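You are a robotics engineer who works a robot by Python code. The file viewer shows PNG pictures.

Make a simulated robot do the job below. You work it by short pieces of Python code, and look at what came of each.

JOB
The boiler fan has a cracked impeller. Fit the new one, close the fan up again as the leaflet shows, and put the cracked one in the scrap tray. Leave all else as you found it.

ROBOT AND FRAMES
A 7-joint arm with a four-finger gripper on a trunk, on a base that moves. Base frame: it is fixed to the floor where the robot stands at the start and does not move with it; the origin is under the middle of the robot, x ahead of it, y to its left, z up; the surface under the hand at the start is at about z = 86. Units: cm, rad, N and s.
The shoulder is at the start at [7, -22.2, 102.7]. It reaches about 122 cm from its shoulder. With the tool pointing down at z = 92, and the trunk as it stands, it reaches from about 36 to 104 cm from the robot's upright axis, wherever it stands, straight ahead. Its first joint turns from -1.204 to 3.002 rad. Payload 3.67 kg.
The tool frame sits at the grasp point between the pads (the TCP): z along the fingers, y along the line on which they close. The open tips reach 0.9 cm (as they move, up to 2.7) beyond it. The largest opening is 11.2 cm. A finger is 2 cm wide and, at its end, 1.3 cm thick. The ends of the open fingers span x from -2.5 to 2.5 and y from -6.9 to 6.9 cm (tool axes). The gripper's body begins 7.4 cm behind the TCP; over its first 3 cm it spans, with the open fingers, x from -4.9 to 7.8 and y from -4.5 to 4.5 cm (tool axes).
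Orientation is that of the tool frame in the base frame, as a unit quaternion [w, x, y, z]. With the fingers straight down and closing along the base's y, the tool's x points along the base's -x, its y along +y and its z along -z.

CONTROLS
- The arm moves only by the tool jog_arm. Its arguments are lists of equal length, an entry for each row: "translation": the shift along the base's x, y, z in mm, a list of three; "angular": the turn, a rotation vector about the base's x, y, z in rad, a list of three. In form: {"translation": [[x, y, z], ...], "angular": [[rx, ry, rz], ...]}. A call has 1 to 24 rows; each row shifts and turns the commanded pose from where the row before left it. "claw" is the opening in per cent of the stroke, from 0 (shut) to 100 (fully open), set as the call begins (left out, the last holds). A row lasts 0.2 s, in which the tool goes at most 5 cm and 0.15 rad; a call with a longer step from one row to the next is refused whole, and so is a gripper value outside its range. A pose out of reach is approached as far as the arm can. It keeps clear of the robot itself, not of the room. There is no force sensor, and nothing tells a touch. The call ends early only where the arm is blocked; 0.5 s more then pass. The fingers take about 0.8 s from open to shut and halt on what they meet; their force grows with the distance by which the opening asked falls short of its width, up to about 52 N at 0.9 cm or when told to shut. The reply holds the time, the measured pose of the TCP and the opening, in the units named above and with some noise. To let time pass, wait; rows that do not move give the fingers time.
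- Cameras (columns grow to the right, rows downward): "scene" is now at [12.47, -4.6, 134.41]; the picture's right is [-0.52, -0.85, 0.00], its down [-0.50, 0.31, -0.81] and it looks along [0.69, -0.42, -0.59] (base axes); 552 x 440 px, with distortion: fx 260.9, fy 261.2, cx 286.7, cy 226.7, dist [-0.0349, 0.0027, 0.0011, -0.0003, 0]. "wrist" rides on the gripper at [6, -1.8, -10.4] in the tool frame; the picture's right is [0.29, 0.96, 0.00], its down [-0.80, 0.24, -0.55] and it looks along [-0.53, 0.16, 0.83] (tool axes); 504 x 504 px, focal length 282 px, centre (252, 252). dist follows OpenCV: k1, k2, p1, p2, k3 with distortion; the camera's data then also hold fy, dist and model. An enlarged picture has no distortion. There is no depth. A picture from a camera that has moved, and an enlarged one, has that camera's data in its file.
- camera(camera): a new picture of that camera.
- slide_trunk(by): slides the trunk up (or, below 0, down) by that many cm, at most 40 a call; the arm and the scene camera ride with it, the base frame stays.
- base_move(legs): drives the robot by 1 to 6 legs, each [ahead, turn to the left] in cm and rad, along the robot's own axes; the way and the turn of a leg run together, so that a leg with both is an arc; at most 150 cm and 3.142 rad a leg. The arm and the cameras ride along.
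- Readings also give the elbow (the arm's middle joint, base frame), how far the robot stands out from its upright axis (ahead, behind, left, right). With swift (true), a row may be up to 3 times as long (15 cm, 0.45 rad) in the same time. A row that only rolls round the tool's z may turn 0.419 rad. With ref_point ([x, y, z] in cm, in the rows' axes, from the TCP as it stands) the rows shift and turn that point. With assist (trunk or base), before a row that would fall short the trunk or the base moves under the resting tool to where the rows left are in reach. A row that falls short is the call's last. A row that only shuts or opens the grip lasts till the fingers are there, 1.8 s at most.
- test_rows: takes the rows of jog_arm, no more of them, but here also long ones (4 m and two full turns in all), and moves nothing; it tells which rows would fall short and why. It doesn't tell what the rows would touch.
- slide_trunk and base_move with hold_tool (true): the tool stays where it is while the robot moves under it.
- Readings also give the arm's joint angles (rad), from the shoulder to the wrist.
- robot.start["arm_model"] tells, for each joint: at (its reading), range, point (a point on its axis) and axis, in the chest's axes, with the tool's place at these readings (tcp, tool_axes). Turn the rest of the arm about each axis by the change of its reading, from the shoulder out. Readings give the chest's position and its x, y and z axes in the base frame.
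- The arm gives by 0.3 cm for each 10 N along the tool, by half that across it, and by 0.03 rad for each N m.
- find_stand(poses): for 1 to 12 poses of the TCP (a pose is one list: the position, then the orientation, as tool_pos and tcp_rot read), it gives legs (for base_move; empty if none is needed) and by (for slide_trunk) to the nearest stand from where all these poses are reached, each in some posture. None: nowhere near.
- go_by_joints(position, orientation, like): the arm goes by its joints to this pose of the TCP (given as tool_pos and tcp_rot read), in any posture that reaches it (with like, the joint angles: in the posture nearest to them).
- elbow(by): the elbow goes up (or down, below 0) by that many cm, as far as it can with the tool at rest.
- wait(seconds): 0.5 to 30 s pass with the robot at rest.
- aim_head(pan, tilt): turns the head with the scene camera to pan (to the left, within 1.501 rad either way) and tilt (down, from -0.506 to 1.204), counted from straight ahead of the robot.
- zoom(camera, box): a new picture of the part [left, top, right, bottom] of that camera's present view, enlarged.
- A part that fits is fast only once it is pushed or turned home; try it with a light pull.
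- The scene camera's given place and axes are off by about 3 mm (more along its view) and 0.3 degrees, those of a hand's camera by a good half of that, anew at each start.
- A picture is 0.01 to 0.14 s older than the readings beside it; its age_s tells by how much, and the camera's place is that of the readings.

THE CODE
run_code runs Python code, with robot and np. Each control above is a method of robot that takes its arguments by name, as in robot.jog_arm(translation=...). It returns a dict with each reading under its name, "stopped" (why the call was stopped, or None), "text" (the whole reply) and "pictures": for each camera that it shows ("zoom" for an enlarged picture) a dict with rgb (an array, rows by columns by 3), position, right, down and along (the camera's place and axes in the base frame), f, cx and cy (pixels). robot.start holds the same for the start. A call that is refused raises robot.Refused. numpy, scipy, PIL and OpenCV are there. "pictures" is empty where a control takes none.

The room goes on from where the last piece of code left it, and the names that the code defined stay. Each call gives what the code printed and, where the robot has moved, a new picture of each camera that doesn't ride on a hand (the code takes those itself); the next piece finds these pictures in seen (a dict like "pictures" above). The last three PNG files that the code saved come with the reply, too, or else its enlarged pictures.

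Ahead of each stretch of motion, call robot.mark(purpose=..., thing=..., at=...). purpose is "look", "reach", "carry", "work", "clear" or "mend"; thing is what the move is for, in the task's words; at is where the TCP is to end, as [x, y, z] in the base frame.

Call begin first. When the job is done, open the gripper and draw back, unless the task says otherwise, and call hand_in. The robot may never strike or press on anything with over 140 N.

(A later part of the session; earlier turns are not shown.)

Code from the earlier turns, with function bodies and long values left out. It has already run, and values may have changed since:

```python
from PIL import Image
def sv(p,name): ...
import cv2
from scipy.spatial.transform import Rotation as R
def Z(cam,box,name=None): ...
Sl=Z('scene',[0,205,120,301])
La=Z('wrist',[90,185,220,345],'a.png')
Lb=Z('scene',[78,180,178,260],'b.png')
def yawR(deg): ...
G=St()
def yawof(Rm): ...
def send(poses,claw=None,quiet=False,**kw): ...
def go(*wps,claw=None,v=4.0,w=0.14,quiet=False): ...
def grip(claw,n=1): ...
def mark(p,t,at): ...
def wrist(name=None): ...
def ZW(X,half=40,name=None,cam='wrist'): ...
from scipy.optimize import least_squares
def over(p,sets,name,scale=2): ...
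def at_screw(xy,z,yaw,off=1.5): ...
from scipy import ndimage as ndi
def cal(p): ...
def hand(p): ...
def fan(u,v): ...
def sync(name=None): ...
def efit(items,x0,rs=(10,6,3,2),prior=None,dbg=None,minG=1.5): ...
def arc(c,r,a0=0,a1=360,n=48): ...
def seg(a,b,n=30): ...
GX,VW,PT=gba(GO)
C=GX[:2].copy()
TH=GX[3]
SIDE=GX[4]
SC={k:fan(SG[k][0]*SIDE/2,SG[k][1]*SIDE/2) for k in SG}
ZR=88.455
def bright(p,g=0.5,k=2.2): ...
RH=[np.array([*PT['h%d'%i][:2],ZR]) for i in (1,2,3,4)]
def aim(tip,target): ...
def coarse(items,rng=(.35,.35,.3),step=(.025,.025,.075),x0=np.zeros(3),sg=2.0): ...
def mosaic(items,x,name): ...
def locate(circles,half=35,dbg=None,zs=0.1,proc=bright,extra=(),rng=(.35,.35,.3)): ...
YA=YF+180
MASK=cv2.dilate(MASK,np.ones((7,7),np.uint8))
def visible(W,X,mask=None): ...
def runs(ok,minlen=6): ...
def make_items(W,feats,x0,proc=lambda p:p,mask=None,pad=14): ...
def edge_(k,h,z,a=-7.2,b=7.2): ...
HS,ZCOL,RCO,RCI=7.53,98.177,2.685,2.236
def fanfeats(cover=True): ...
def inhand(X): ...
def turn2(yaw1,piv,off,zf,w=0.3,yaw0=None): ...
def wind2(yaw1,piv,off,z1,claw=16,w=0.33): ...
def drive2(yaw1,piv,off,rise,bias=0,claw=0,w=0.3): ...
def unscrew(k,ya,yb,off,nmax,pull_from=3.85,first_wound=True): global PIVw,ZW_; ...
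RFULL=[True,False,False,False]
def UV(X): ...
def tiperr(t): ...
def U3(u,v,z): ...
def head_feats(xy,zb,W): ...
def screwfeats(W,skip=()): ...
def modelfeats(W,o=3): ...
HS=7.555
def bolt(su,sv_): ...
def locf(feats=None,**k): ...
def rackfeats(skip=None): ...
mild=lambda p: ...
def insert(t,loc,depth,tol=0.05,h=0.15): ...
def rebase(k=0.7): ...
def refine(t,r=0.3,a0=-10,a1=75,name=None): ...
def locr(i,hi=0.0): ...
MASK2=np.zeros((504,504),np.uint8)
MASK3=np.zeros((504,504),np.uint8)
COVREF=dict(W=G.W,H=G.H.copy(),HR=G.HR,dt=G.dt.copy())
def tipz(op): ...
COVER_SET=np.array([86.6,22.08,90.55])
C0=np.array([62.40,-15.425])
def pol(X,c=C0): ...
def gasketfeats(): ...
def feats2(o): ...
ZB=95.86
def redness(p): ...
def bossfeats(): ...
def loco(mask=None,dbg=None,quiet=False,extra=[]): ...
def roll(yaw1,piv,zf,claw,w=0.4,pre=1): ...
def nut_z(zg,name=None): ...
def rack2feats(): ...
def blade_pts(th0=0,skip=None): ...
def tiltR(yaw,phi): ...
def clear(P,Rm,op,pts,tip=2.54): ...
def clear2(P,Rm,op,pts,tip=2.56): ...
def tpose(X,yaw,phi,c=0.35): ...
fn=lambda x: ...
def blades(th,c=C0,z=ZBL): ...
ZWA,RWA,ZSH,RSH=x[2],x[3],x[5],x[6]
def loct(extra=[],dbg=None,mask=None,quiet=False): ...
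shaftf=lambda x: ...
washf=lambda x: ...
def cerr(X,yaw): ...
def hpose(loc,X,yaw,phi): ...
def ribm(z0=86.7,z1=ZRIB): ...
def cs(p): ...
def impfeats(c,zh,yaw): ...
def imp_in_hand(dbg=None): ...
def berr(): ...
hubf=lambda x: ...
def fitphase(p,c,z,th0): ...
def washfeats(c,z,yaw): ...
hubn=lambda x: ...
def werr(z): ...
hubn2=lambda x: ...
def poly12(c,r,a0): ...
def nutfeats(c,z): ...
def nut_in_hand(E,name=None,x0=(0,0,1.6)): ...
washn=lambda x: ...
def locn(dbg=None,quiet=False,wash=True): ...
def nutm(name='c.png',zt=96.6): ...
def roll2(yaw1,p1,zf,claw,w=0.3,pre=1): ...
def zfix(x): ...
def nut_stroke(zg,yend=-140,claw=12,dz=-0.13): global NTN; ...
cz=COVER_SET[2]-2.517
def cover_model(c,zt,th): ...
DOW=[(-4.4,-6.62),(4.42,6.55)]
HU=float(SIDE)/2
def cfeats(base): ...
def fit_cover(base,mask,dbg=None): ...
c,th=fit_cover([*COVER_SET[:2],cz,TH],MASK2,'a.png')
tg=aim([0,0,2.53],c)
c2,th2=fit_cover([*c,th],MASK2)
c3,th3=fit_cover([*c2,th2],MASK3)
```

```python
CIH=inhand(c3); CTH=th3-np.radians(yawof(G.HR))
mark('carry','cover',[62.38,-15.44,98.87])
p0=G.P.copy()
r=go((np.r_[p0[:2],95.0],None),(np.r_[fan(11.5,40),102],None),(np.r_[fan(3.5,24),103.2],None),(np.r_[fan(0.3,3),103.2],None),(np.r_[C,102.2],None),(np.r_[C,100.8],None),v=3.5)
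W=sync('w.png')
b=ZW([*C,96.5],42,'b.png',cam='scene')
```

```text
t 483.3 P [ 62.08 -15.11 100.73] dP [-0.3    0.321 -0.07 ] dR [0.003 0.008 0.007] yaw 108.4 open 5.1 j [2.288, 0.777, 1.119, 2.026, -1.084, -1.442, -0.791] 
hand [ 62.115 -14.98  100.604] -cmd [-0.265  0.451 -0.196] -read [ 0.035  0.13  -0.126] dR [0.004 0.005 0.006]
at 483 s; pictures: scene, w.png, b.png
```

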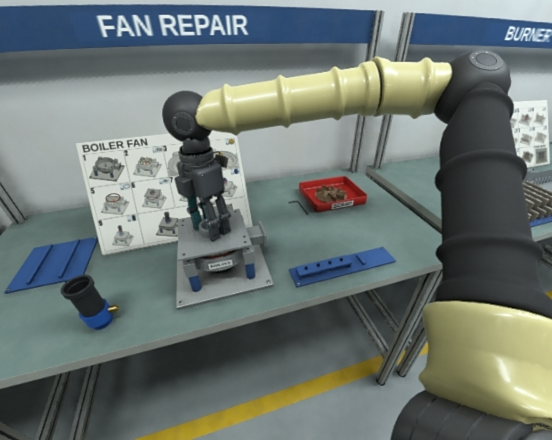

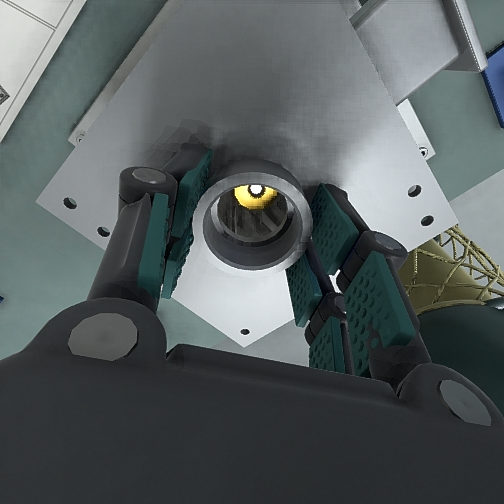

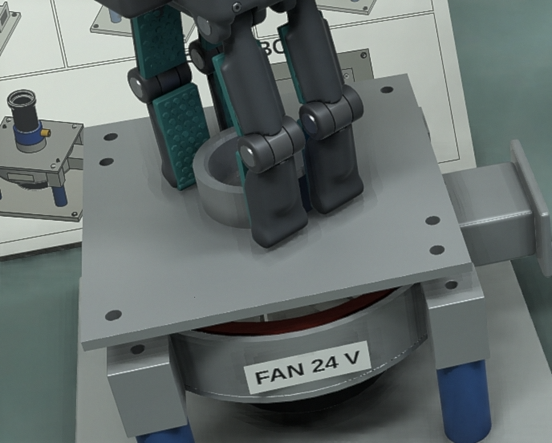

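```python
def cover_off(dbg=True):
    W=wrist(); Wc=cal(W); P,Rt=hand(W)
    S=cs(ZW([*C,96.5],42,None,cam='scene'))
    yaw=np.radians(yawof(Rt))
    # x: hand shift(3), yaw shift*10, scene shift (right, down)
    def covpt(x,Pl):
        Rz=R.from_euler('z',x[3]/10); q=R.from_euler('z',CTH+yaw).apply(Pl)
        tilt=Rt*R.from_euler('z',yaw).inv()*R.identity()
        return P+x[:3]+Rz.apply(Rt.apply(CIH)+q)
    def wpt(x,X):   # world point as seen by the uncorrected wrist camera
        return P+R.from_euler('z',-x[3]/10).apply(X-P-x[:3])
    sh=lambda x:x[4]*np.array(S['right'])+x[5]*np.array(S['down'])
    wf=[lambda x:wpt(x,arc(np.array([*C0,ZSH]),RSH,n=36))]+[lambda x,b=bolt(a,b_):wpt(x,arc(b,0.242,n=36)) for a,b_ in [(-1,-1),(1,1)]]
    items=make_items(Wc,wf,np.zeros(6),mask=np.zeros((504,504)))
    sf=[lambda x,k=k:arc(np.array([*SC[k],ZB]),0.25,n=36)+sh(x) for k in ('FL','FR')]
    sf+=[lambda x,a=a,b_=b_:covpt(x,arc(np.array([a*HU,b_*HU,0]),0.3,n=36))+sh(x) for a,b_ in [(-1,-1),(-1,1),(1,1),(1,-1)]]
    return W,S,items,sf,covpt
W,S,items,sf,covpt=cover_off()
mosaic(items,np.zeros(6),'a.png'); over(S,[f(np.zeros(6)) for f in sf],'b.png')
```

```text
at 483 s; pictures: a.png, b.png
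```

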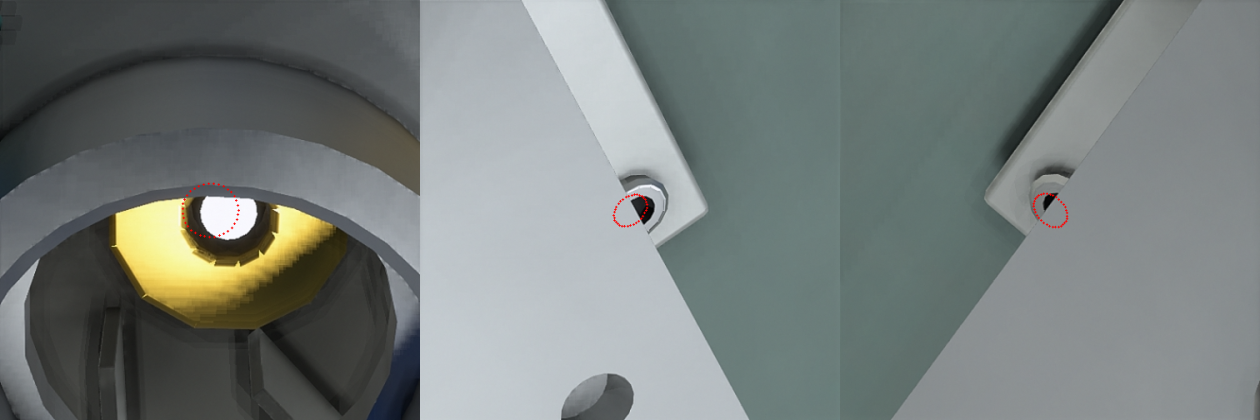

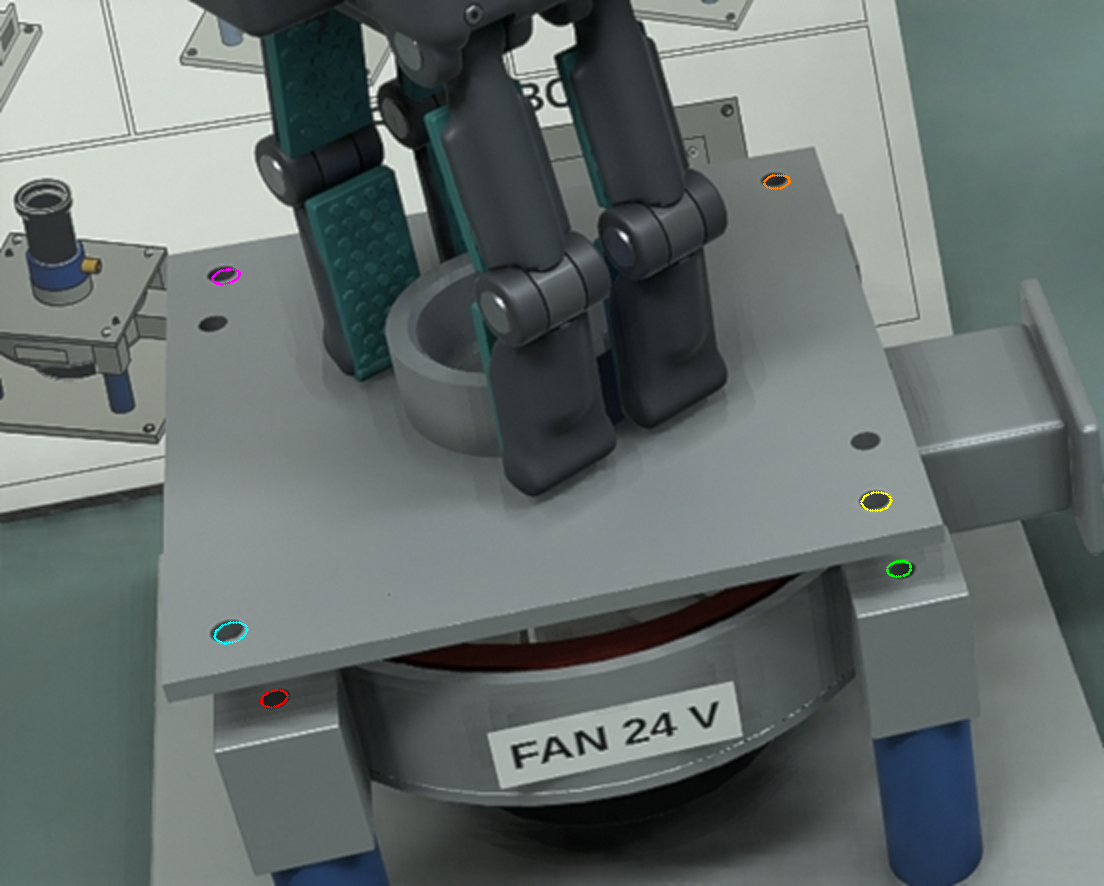

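```python
def cover_fit(name=None):
    W,S,items,sf,covpt=cover_off(); P,Rt=hand(W)
    it=[(p,lambda x,fn=fn:fn(np.r_[x,0,0,0])) for p,fn in items[:1]]
    x=coarse(it,(.3,.3),(.02,.02),x0=np.zeros(2)) if False else None
    x=coarse([(items[0][0],lambda t:items[0][1](np.r_[t,0,0,0,0]))],(.3,.3),(.02,.02),x0=np.zeros(2))
    al=items[:1]+[(S,lambda x:[(f(x),0) for f in sf])]
    x,e,n=efit(al,np.r_[x,0,0,0,0],rs=(5,3,2),prior=lambda x:x/np.array([.15,.15,.15,.05,.15,.15]),minG=1.0)
    if name: mosaic(items,x,'a.png'); over(S,[f(x) for f in sf],name)
    G.H=P+x[:3]; G.HR=R.from_euler('z',x[3]/10)*Rt
    c=covpt(x,np.zeros(3)); dth=np.degrees(CTH-TH)+yawof(G.HR)
    print('fit',x,round(e,2),n,'cover',c,'off',c[:2]-C,'dth %.2f'%dth,'hand-cmd',G.H-G.P); return c,dth
c,dth=cover_fit('b.png')
```

```text
fit [0.174 0.083 0.01  0.003 0.059 0.026] 0.45 252 cover [ 62.298 -14.922  98.079] off [-0.082  0.509] dth 0.20 hand-cmd [-0.092  0.534 -0.186]
at 483 s; pictures: a.png, b.png
```

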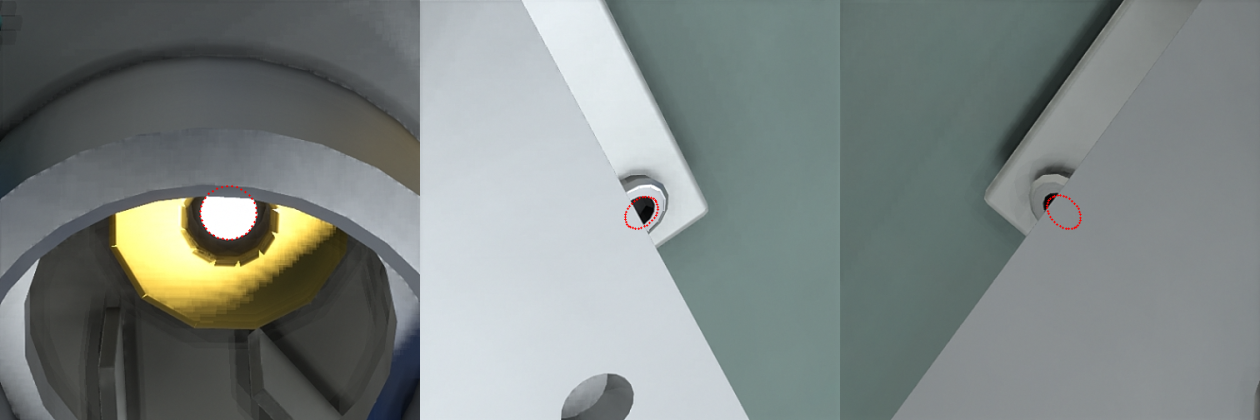

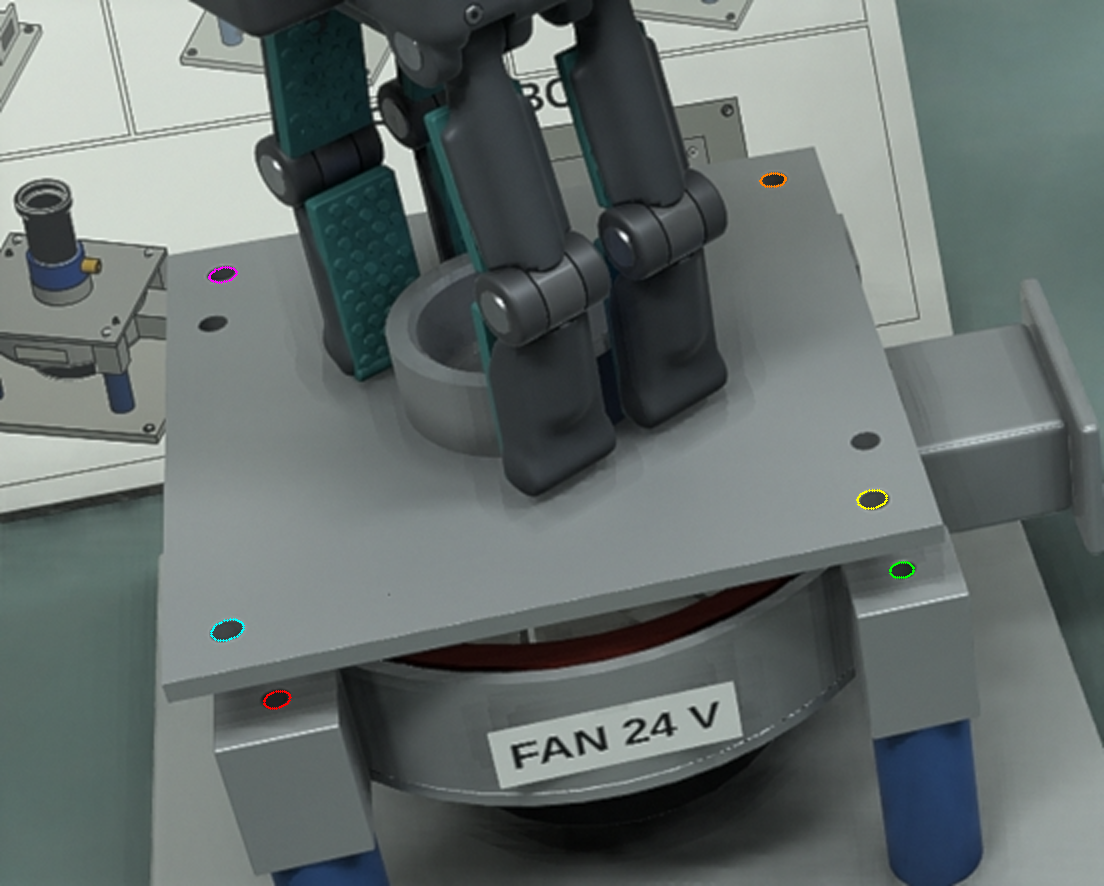

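```python
tg=G.P+np.r_[C-c[:2],97.8-c[2]]
r=go((tg,R.from_euler('z',-dth,degrees=True)*G.R),v=1); G.Y-=dth
c,dth=cover_fit('b.png')
```

```text
t 484.0 P [ 62.24 -15.67 100.34] dP [-0.222  0.27  -0.181] dR [0.003 0.008 0.01 ] yaw 108.4 open 5.1 j [2.286, 0.785, 1.112, 2.028, -1.089, -1.44, -0.798] 
fit [ 0.  0.  0.  0. -0. -0.] 1.0 127 cover [ 62.28  -15.579  97.654] off [-0.1   -0.148] dth 0.18 hand-cmd [-0.193  0.383 -0.332]
at 484 s; pictures: scene, a.png, b.png
```

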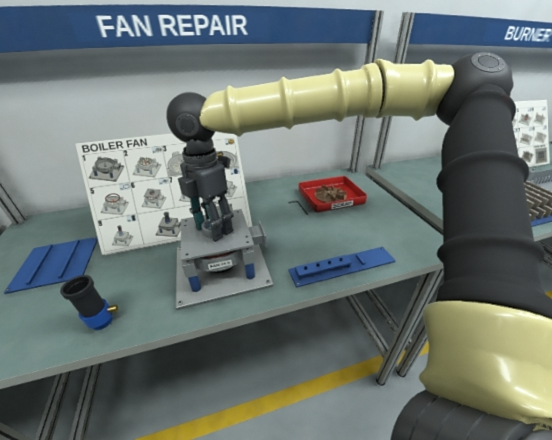

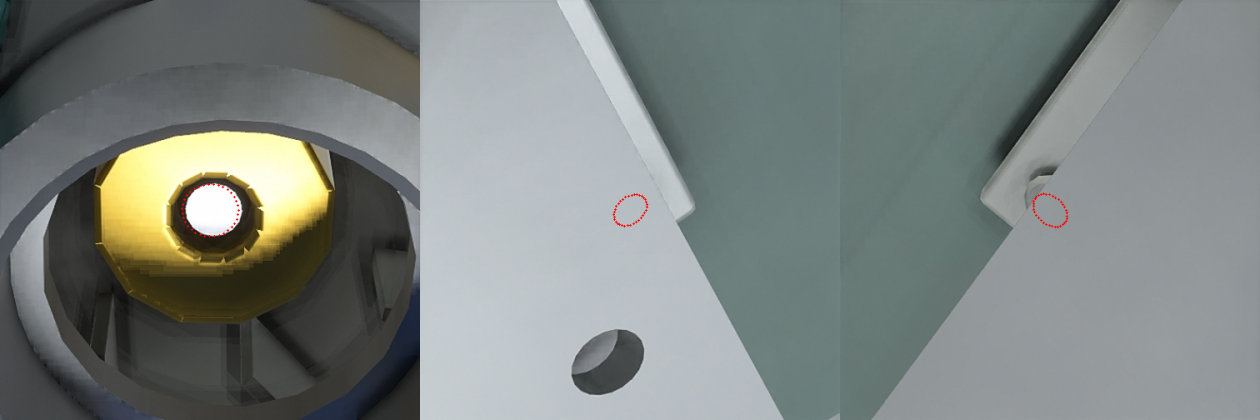

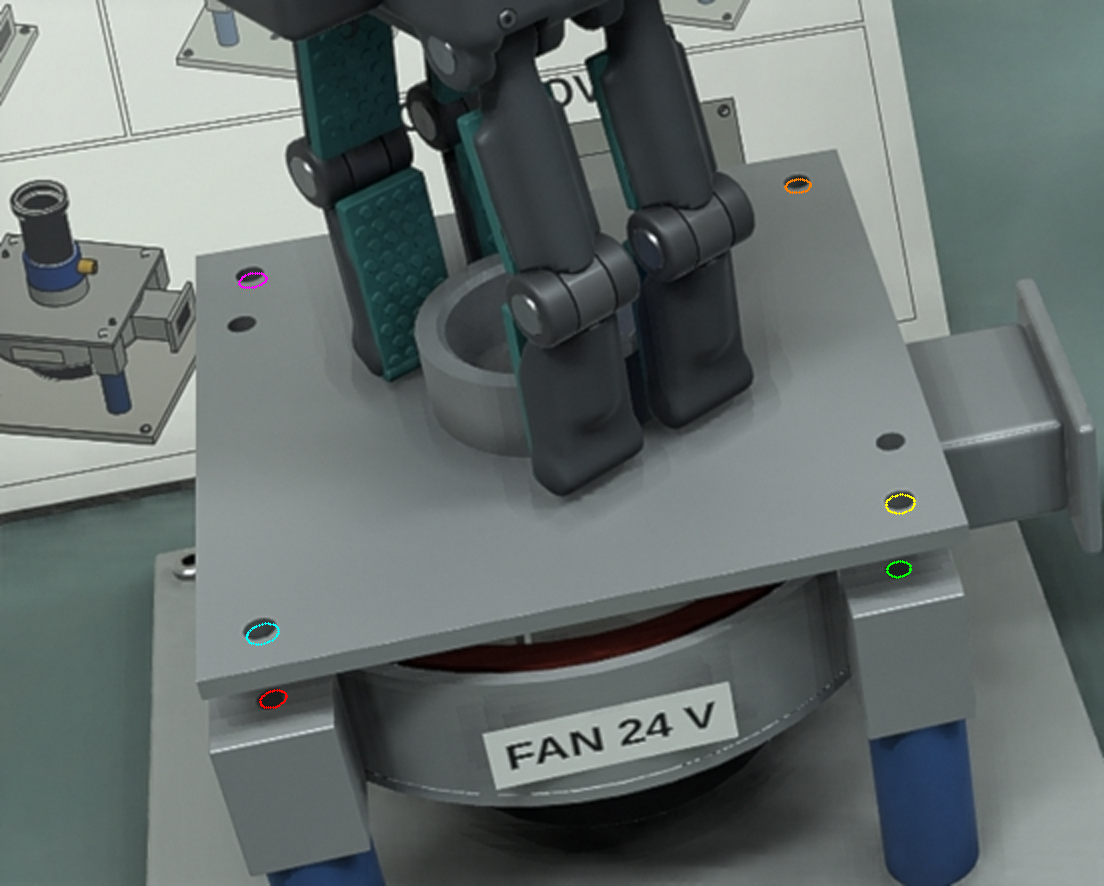

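```python
_efit=efit
def efit(items,x0,*a,**k):
    x0=np.array(x0,float)
    if np.linalg.norm(x0)<0.02: x0=x0+0.02
    return _efit(items,x0,*a,**k)
c,dth=cover_fit()
def dowel_pics():
    ims=[]
    for u,v in DOW:
        Pl=R.from_euler('z',CTH+np.radians(yawof(G.HR))).apply([u,v,0])+G.H+G.HR.apply(CIH)
        ims.append(bright(ZW(Pl,21))['rgb'])
    Image.fromarray(np.hstack(ims)).save('a.png')
dowel_pics()
```

```text
fit [ 0.051 -0.014  0.112 -0.009 -0.029  0.015] 0.29 243 cover [ 62.331 -15.593  97.766] off [-0.049 -0.162] dth 0.13 hand-cmd [-0.142  0.368 -0.22 ]
at 484 s; pictures: a.png
```

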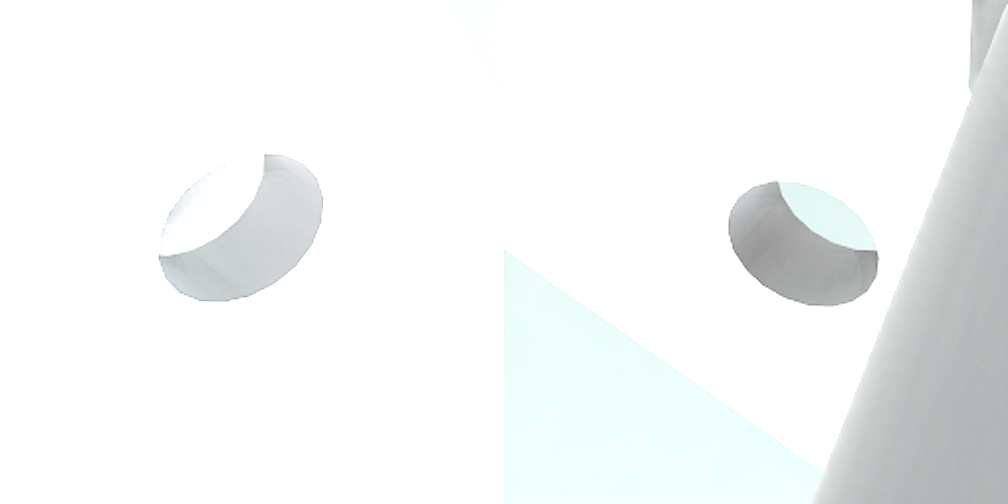

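```python
p=G.P+np.r_[C-c[:2],0]
r=send([(p+[0,0,-0.05],G.R),(p+[0,0,-0.2],G.R),(p+[0,0,-0.45],G.R)])
c,dth=cover_fit('b.png')
def dowel_pics():
    ims=[]
    for u,v in DOW:
        Pl=R.from_euler('z',CTH+np.radians(yawof(G.HR))).apply([u,v,0])+G.H+G.HR.apply(CIH)
        ims.append(ZW(Pl,21)['rgb'])
    Image.fromarray(np.hstack(ims)).save('a.png')
dowel_pics()
```

```text
t 484.8 P [ 62.38 -15.53 100.06] dP [-0.131  0.248 -0.011] dR [0.003 0.008 0.01 ] yaw 108.4 open 5.1 j [2.283, 0.782, 1.108, 2.028, -1.094, -1.433, -0.796] 
fit [-0.134  0.13  -0.127 -0.007  0.005 -0.121] 0.27 220 cover [ 62.347 -15.383  97.248] off [-0.033  0.048] dth 0.17 hand-cmd [-0.175  0.421 -0.289]
at 485 s; pictures: scene, b.png, a.png
```

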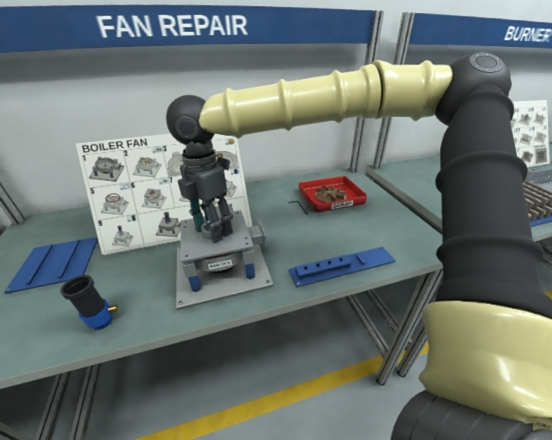

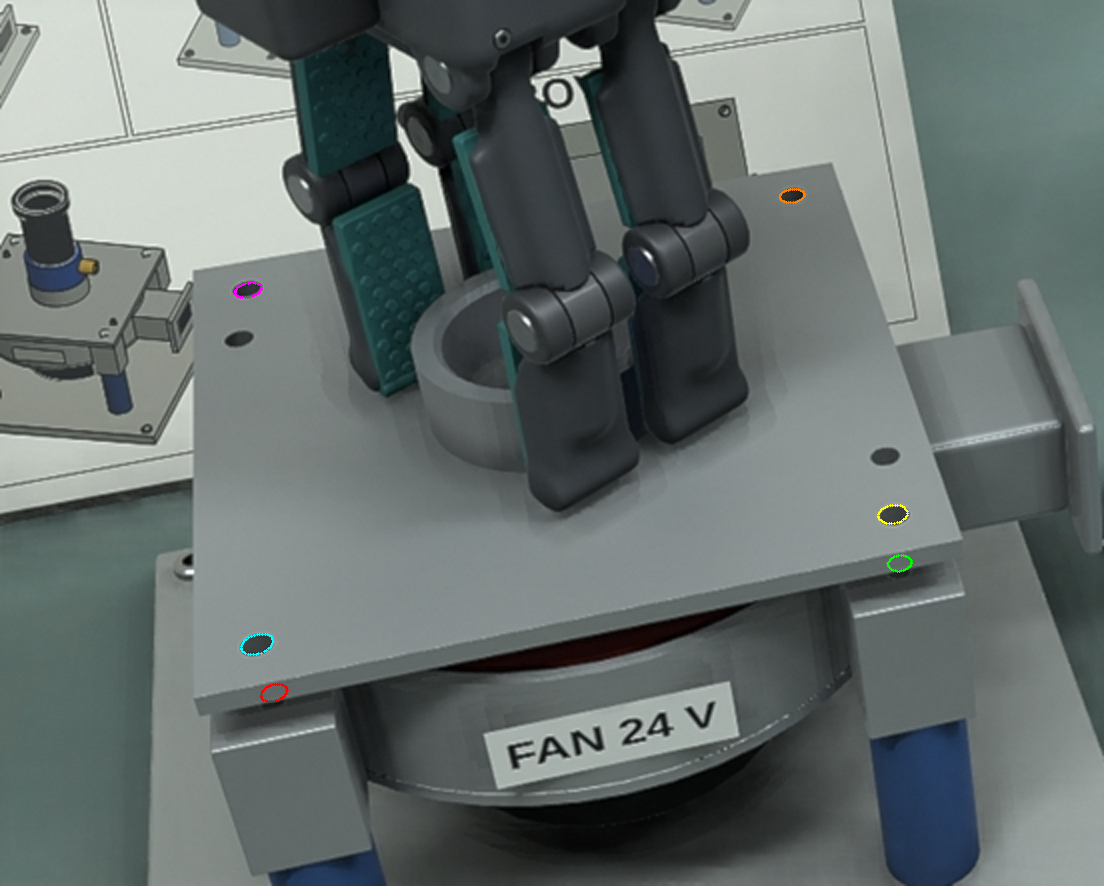

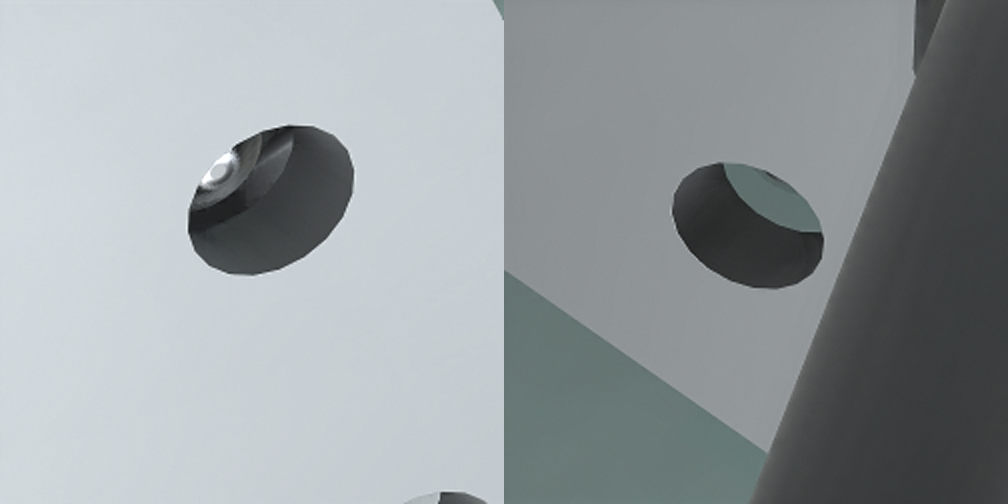

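```python
p=G.P.copy()
r=send([(p+[0,0,-d],G.R) for d in (0.15,0.4,0.7,1.0,1.2)])
dowel_pics()
W=sync('w.png'); locf(mask=MASK3)
b=ZW([*C,96.5],42,'b.png',cam='scene')
```

```text
t 486.0 P [ 62.43 -15.47  99.05] dP [-0.081  0.308  0.179] dR [0.004 0.005 0.01 ] yaw 108.4 open 5.1 j [2.276, 0.782, 1.098, 2.037, -1.105, -1.417, -0.791] 
hand [ 62.354 -15.391  98.936] -cmd [-0.158  0.387  0.065] -read [-0.076  0.079 -0.114] dR [0.004 0.005 0.007]
locf dt [ 0.024 -0.02  -0.064] err 0.42 289 hand [ 62.378 -15.411  98.871] -cmd [-0.133  0.367  0.   ] dR [0.004 0.005 0.007]
at 486 s; pictures: scene, a.png, w.png, b.png
```

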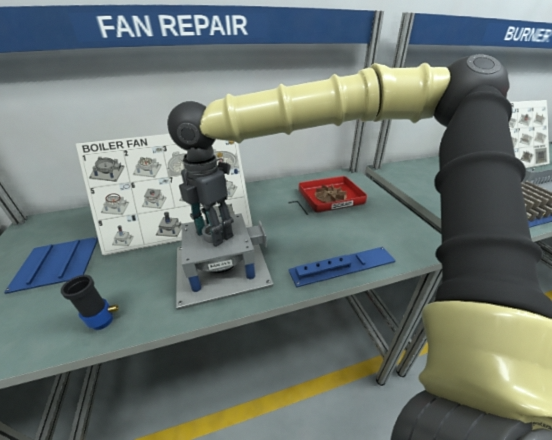

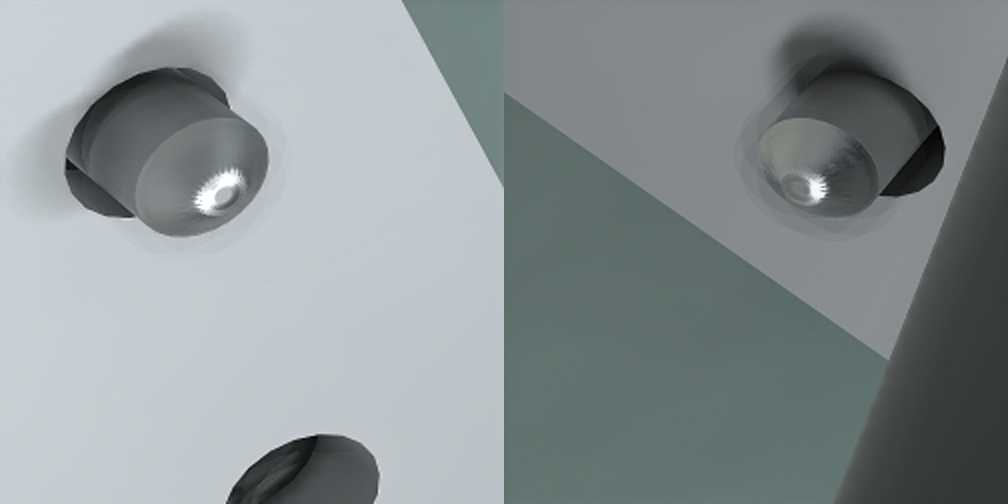

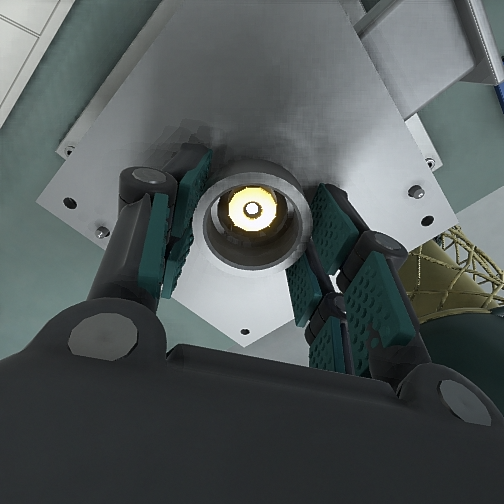

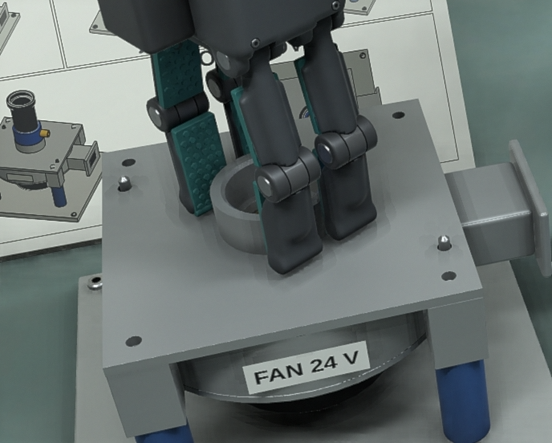

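```python
a=Z('scene',[76,128,166,252],'a.png')
b=ZW(RH[1]*.5+RH[2]*.5,32,'b.png',cam='scene')
sv(La,'c.png'); print(La['rgb'].shape,Lb['rgb'].shape)
```

```text
(504, 504, 3) (443, 552, 3)
at 486 s; pictures: a.png, b.png, c.png
```

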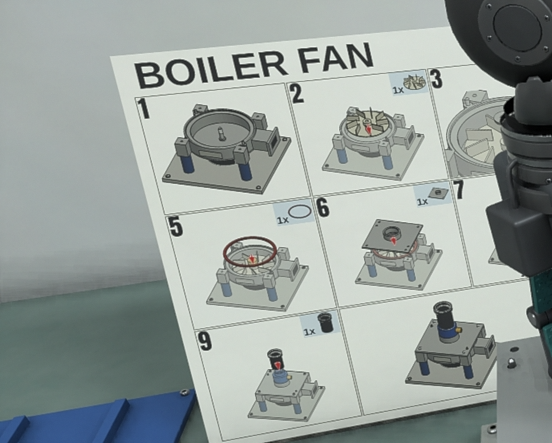

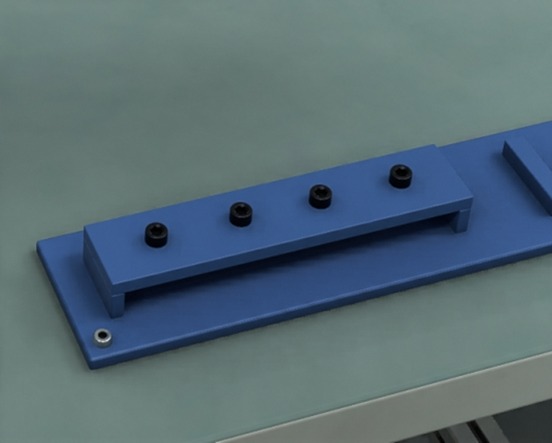

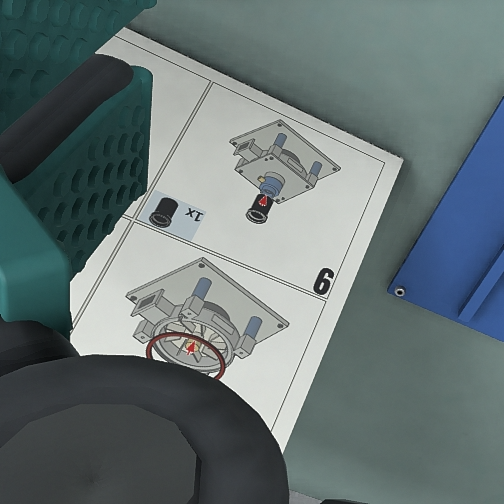

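```python
sv(Lb,'a.png'); sv(Sl,'b.png')
```

```text
at 486 s; pictures: a.png, b.png
```

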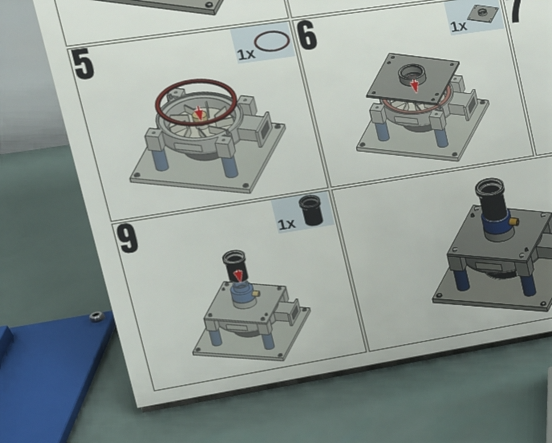

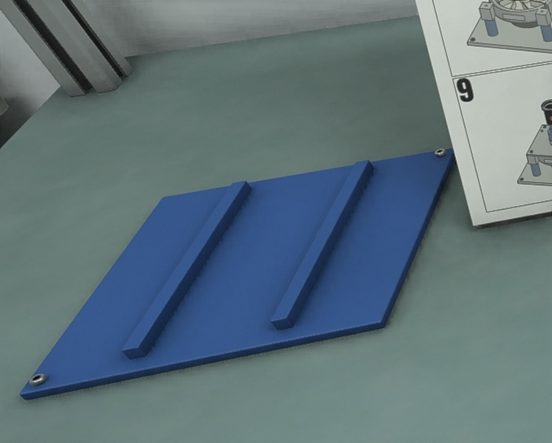

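```python
p0=G.P.copy()
mark('clear','cover',[p0[0],p0[1],101.6])
r=send([(p0+[0,0,0.1],G.R),(p0+[0,0,0.2],G.R),(p0+[0,0,1.4],G.R),(p0+[0,0,2.9],G.R)],58,True)
def rack_pose(i,off,h=0): return at_screw(RH[i][:2],ZR+2.62+h,YA,off)
pg,Rg=rack_pose(0,1.6)
mark('reach','cover screw',pg)
r=go((np.r_[pg[:2]*.75+p0[:2]*.25,101.0],yawR(YA-12)),(pg+[0,0,5],Rg),(pg+[0,0,1.2],Rg),claw=16); G.Y=YA
locf(rackfeats(),proc=mild,dbg='a.png'); print(inhand(RH[0]))
b=Z('scene',[150,128,246,205],'b.png')
```

```text
t 489.8 P [ 46.77 -31.44  92.13] dP [-0.275  0.319 -0.145] dR [-0.005  0.009  0.005] yaw 166.9 open 1.82 j [2.25, 1.314, 1.129, 2.414, -1.297, -1.604, -1.847] 
locf dt [0.192 0.064 0.288] err 0.53 144 hand [ 46.941 -31.313  92.241] -cmd [-0.103  0.446 -0.034] dR [-0.003  0.007  0.005]
[1.825 0.401 3.777]
at 490 s; pictures: scene, a.png, b.png
```

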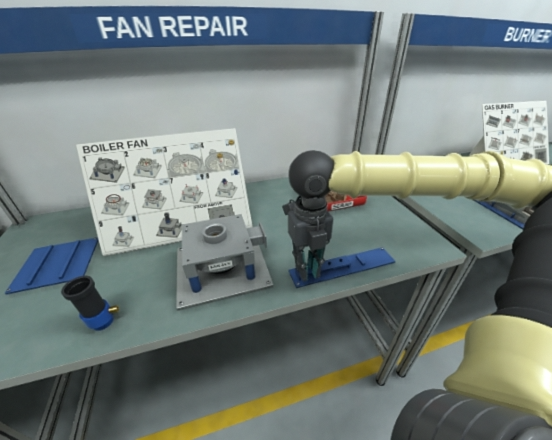

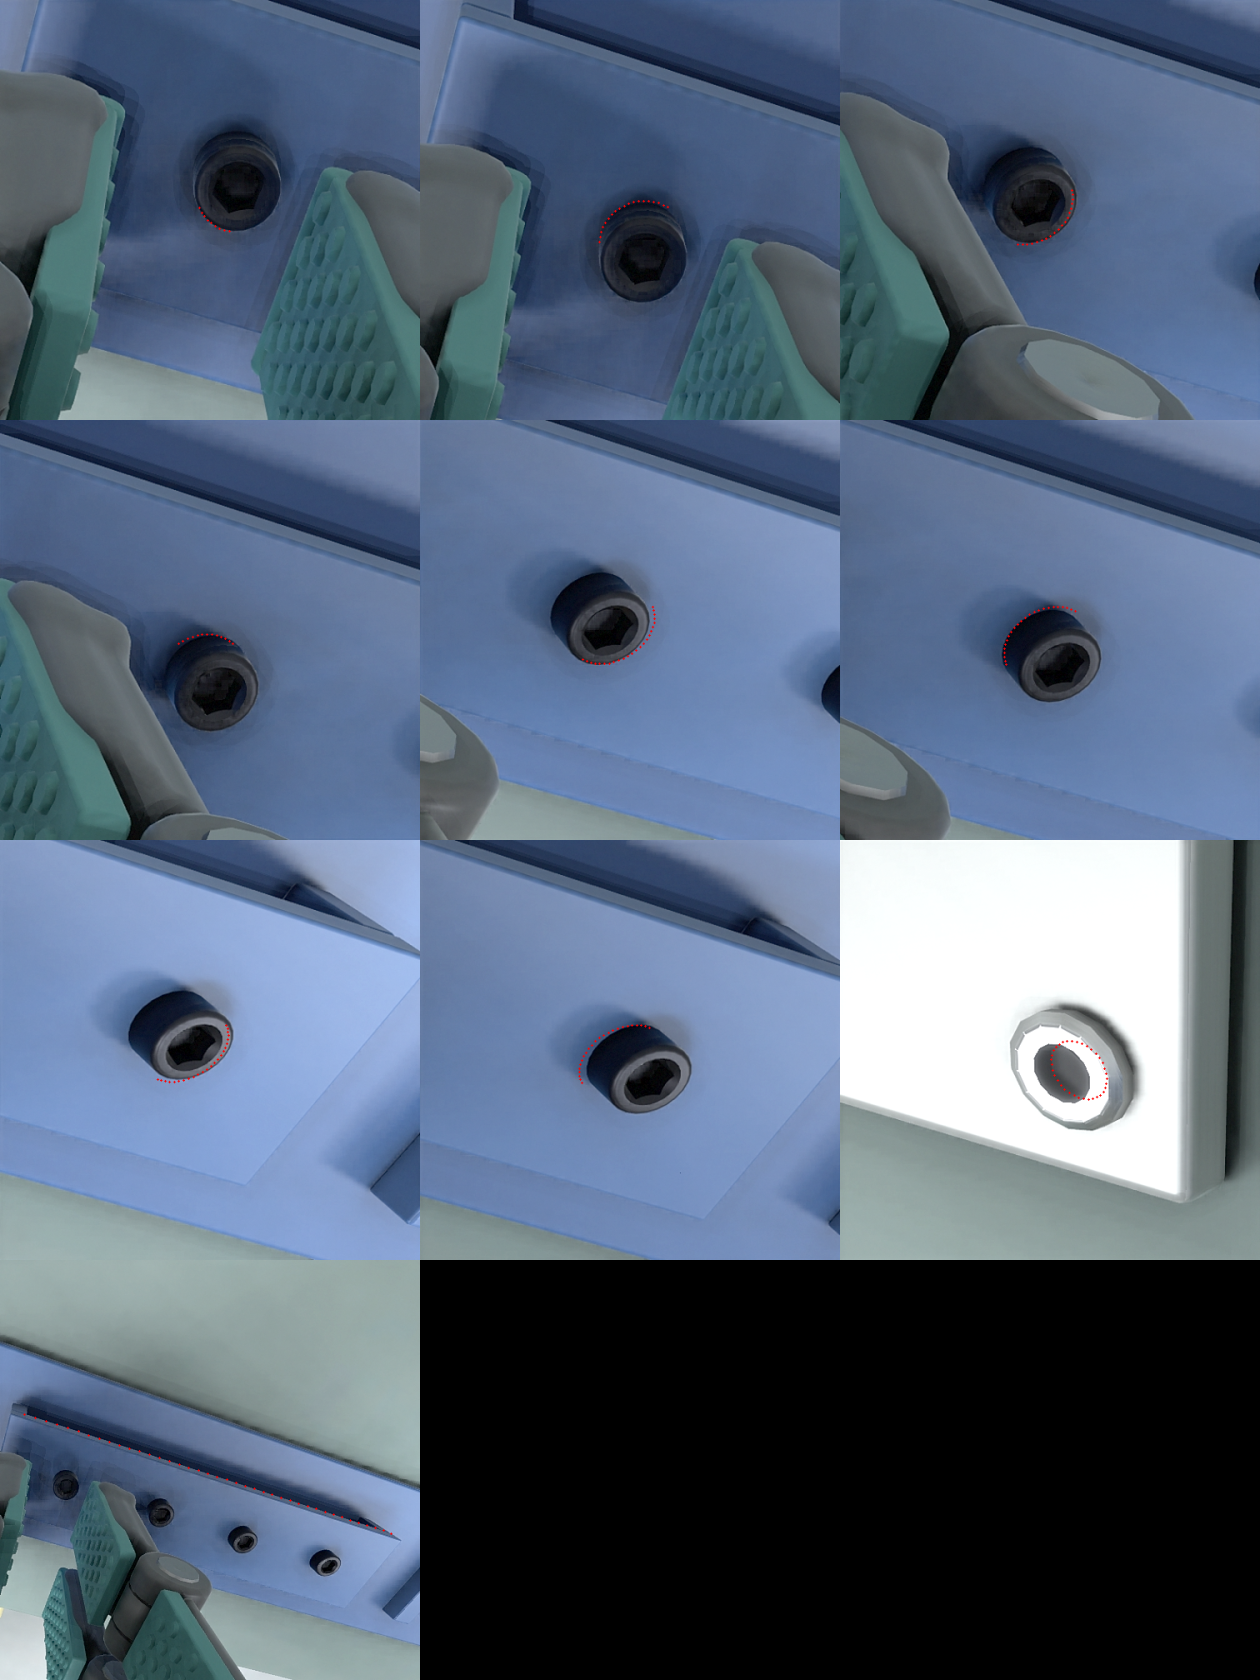

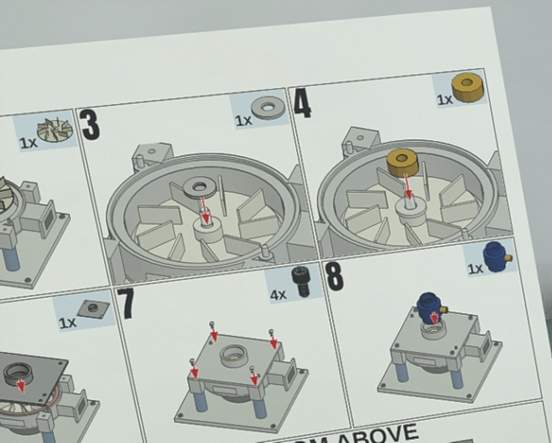

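```python
def locr(dbg=None,rs=(14,8,4,2),quiet=False):
    W=wrist(); Wc=cal(W); items=make_items(Wc,rackfeats(),np.zeros(3),mild,None)
    P,Rt=hand(W)
    fx=[it for it in items]
    x0=coarse(items); 
    best=None
    for z in (-0.2,0,0.2):
        # slide along the line of sight to the rack
        d=np.mean(RH,0)-Wc['position']; xs=x0+d/d[2]*z
        x,e,n=efit(items,xs,rs=(8,5,3,2),prior=lambda x:x/.2,minG=0.8)
        print(x,e,n)
        if best is None or n>best[2]: best=(x,e,n)
    x,e,n=best
    if dbg: mosaic(items,x,dbg)
    G.H=P+x; G.HR=Rt; print('hand',G.H,'read',G.last['tool_pos'],'cam',P)
locr('a.png'); print(inhand(RH[0])); print(PT['r1'])
```

```text
[ 0.148 -0.005  0.155] 0.5496386176626477 126
[0.194 0.061 0.292] 0.5830113379428654 142
[0.293 0.144 0.479] 0.7983335096493854 133
hand [ 46.944 -31.316  92.245] read [46.77, -31.44, 92.13] cam [ 46.75  -31.377  91.953]
[1.822 0.399 3.781]
[ 47.018 -28.874  86.994]
at 490 s; pictures: a.png
```

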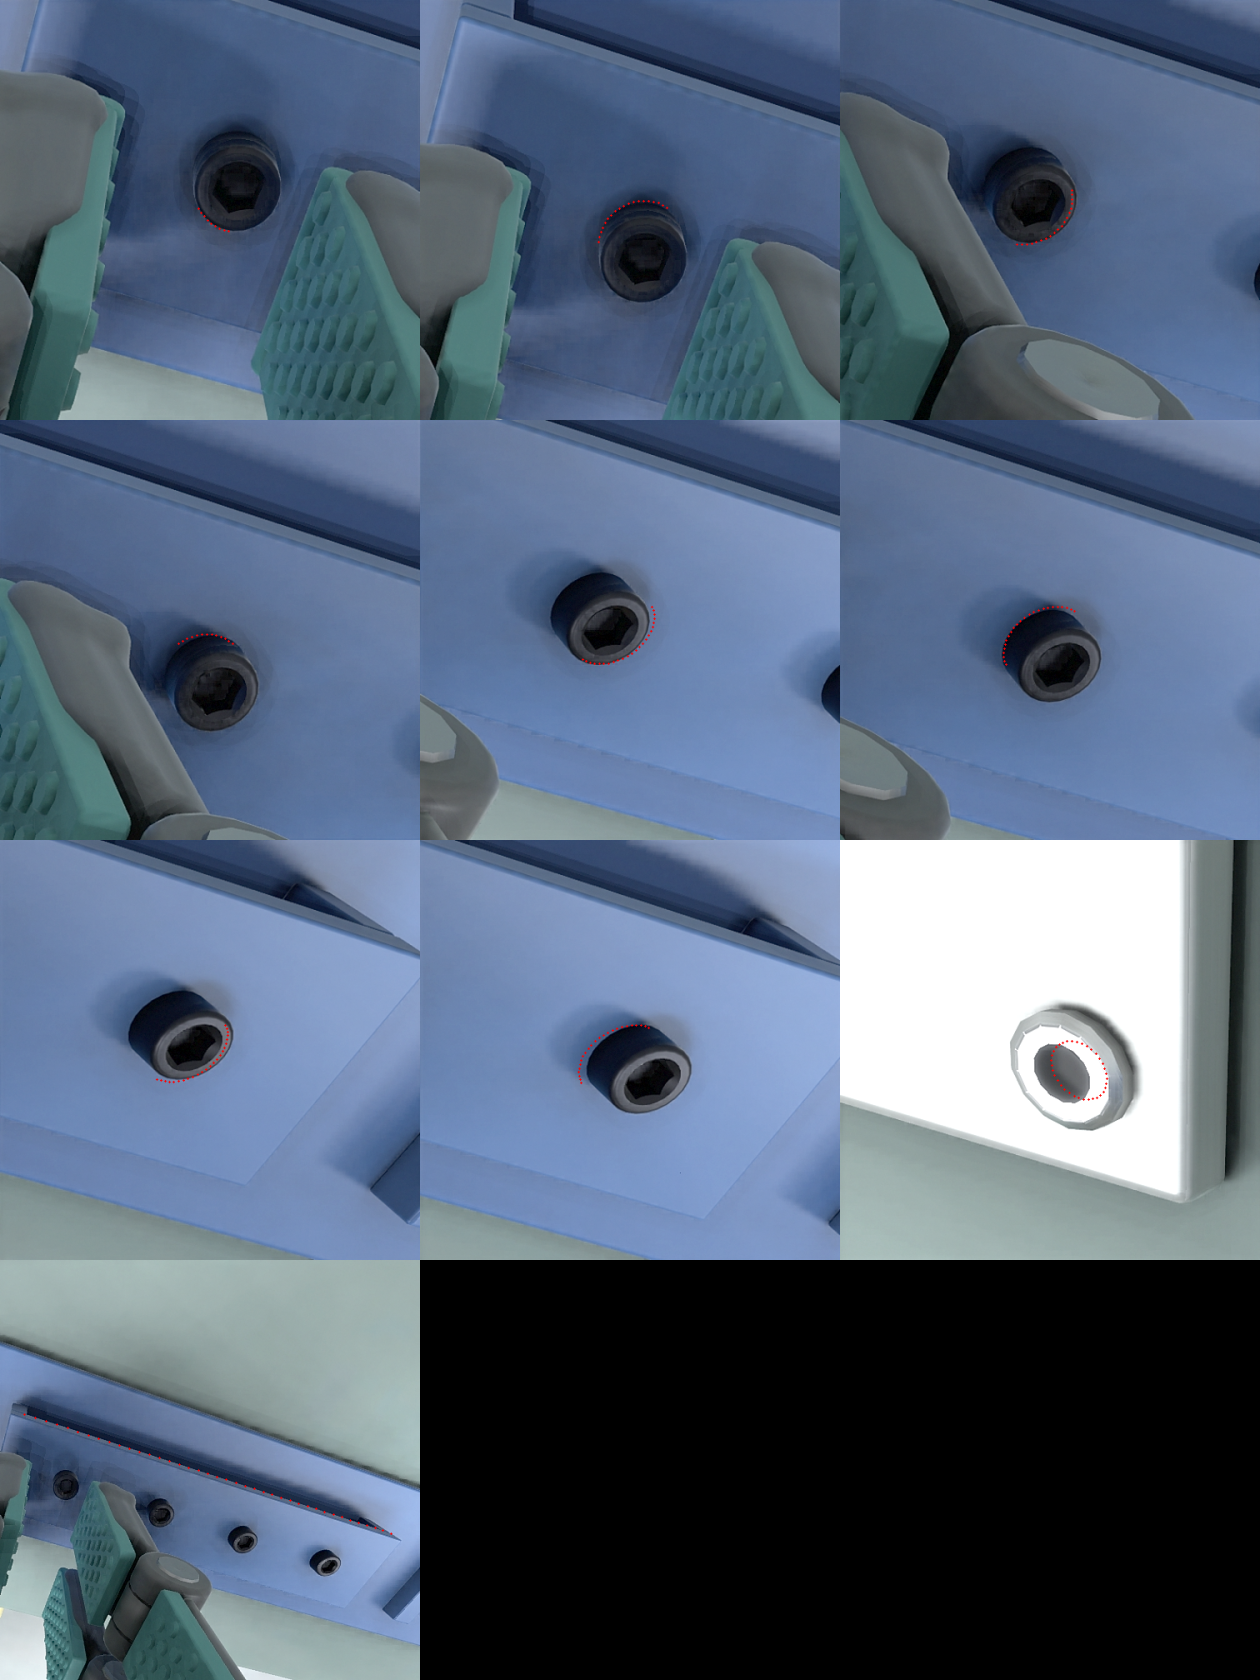

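```python
def find_pt(X,fns,half=22,rng=0.35,proc=mild):
    E=proc(cal(ZW(X,half))); fn=lambda x:[(f(np.r_[x,0]),0) for f in fns]
    x=coarse([(E,fn)],(rng,rng),(.015,.015),x0=np.zeros(2),sg=1.5); x,e,n=efit([(E,fn)],x,rs=(6,4,3),minG=0.8)
    return E,fn,x,e
def locp(dbg=None,skip=()):
    W=wrist(); Wc=cal(W); P,Rt=hand(W); obs=[]; its=[]
    c=[(h+[0,0,.25],head_feats(h[:2],ZR,Wc),0.04) if fu else (h,[lambda x,h=h:arc(h-x,0.305,n=40)],0.02) for i,(h,fu) in enumerate(zip(RH,RFULL)) if i not in skip]
    c+=[(PT['r1'],[lambda x:arc(PT['r1']-x,0.168,n=36)],0.02),(bolt(-1,-1),[lambda x:arc(bolt(-1,-1)-x,0.242,n=36)],0.03)]
    for X,fns,s in c:
        vis=np.mean([visible(Wc,f(np.zeros(3)),MASKR).mean() for f in fns])
        if vis<0.6: continue
        E,fn,x,e=find_pt(X,fns); d=X-E['position']; obs.append((x,d[:2]/d[2],s)); its.append((E,lambda _,fn=fn,x=x:fn(x)))
    f=lambda t:np.concatenate([(t[:2]-k*t[2]-x)/s for x,k,s in obs]+[t/.15])
    t=least_squares(f,np.ones(3)*.02,loss='soft_l1').x
    if dbg: mosaic(its,None,dbg)
    G.H=P+t; G.HR=Rt; print('locp',t,'res',np.array([t[:2]-k*t[2]-x for x,k,s in obs]).round(2).tolist(),'hand',G.H,'-cmd',G.H-G.P,'read',G.last['tool_pos'])
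W=wrist(); hsv=cv2.cvtColor(W['rgb'],cv2.COLOR_RGB2HSV)
MASKR=ndi.binary_erosion(MASK>0,iterations=6).astype(np.uint8)
im=W['rgb'].copy(); im[MASKR>0]=im[MASKR>0]//2+np.array([100,0,0],np.uint8); Image.fromarray(im).save('w.png')
locp('a.png'); print(inhand(RH[0]))
```

```text
locp [ 0.127 -0.008  0.138] res [[0.01, -0.03], [0.01, -0.05], [-0.0, 0.05], [0.03, 0.0], [-0.08, 0.01]] hand [ 46.877 -31.385  92.091] -cmd [-0.168  0.374 -0.184] read [46.77, -31.44, 92.13]
[1.871 0.317 3.626]
at 490 s; pictures: w.png, a.png
```

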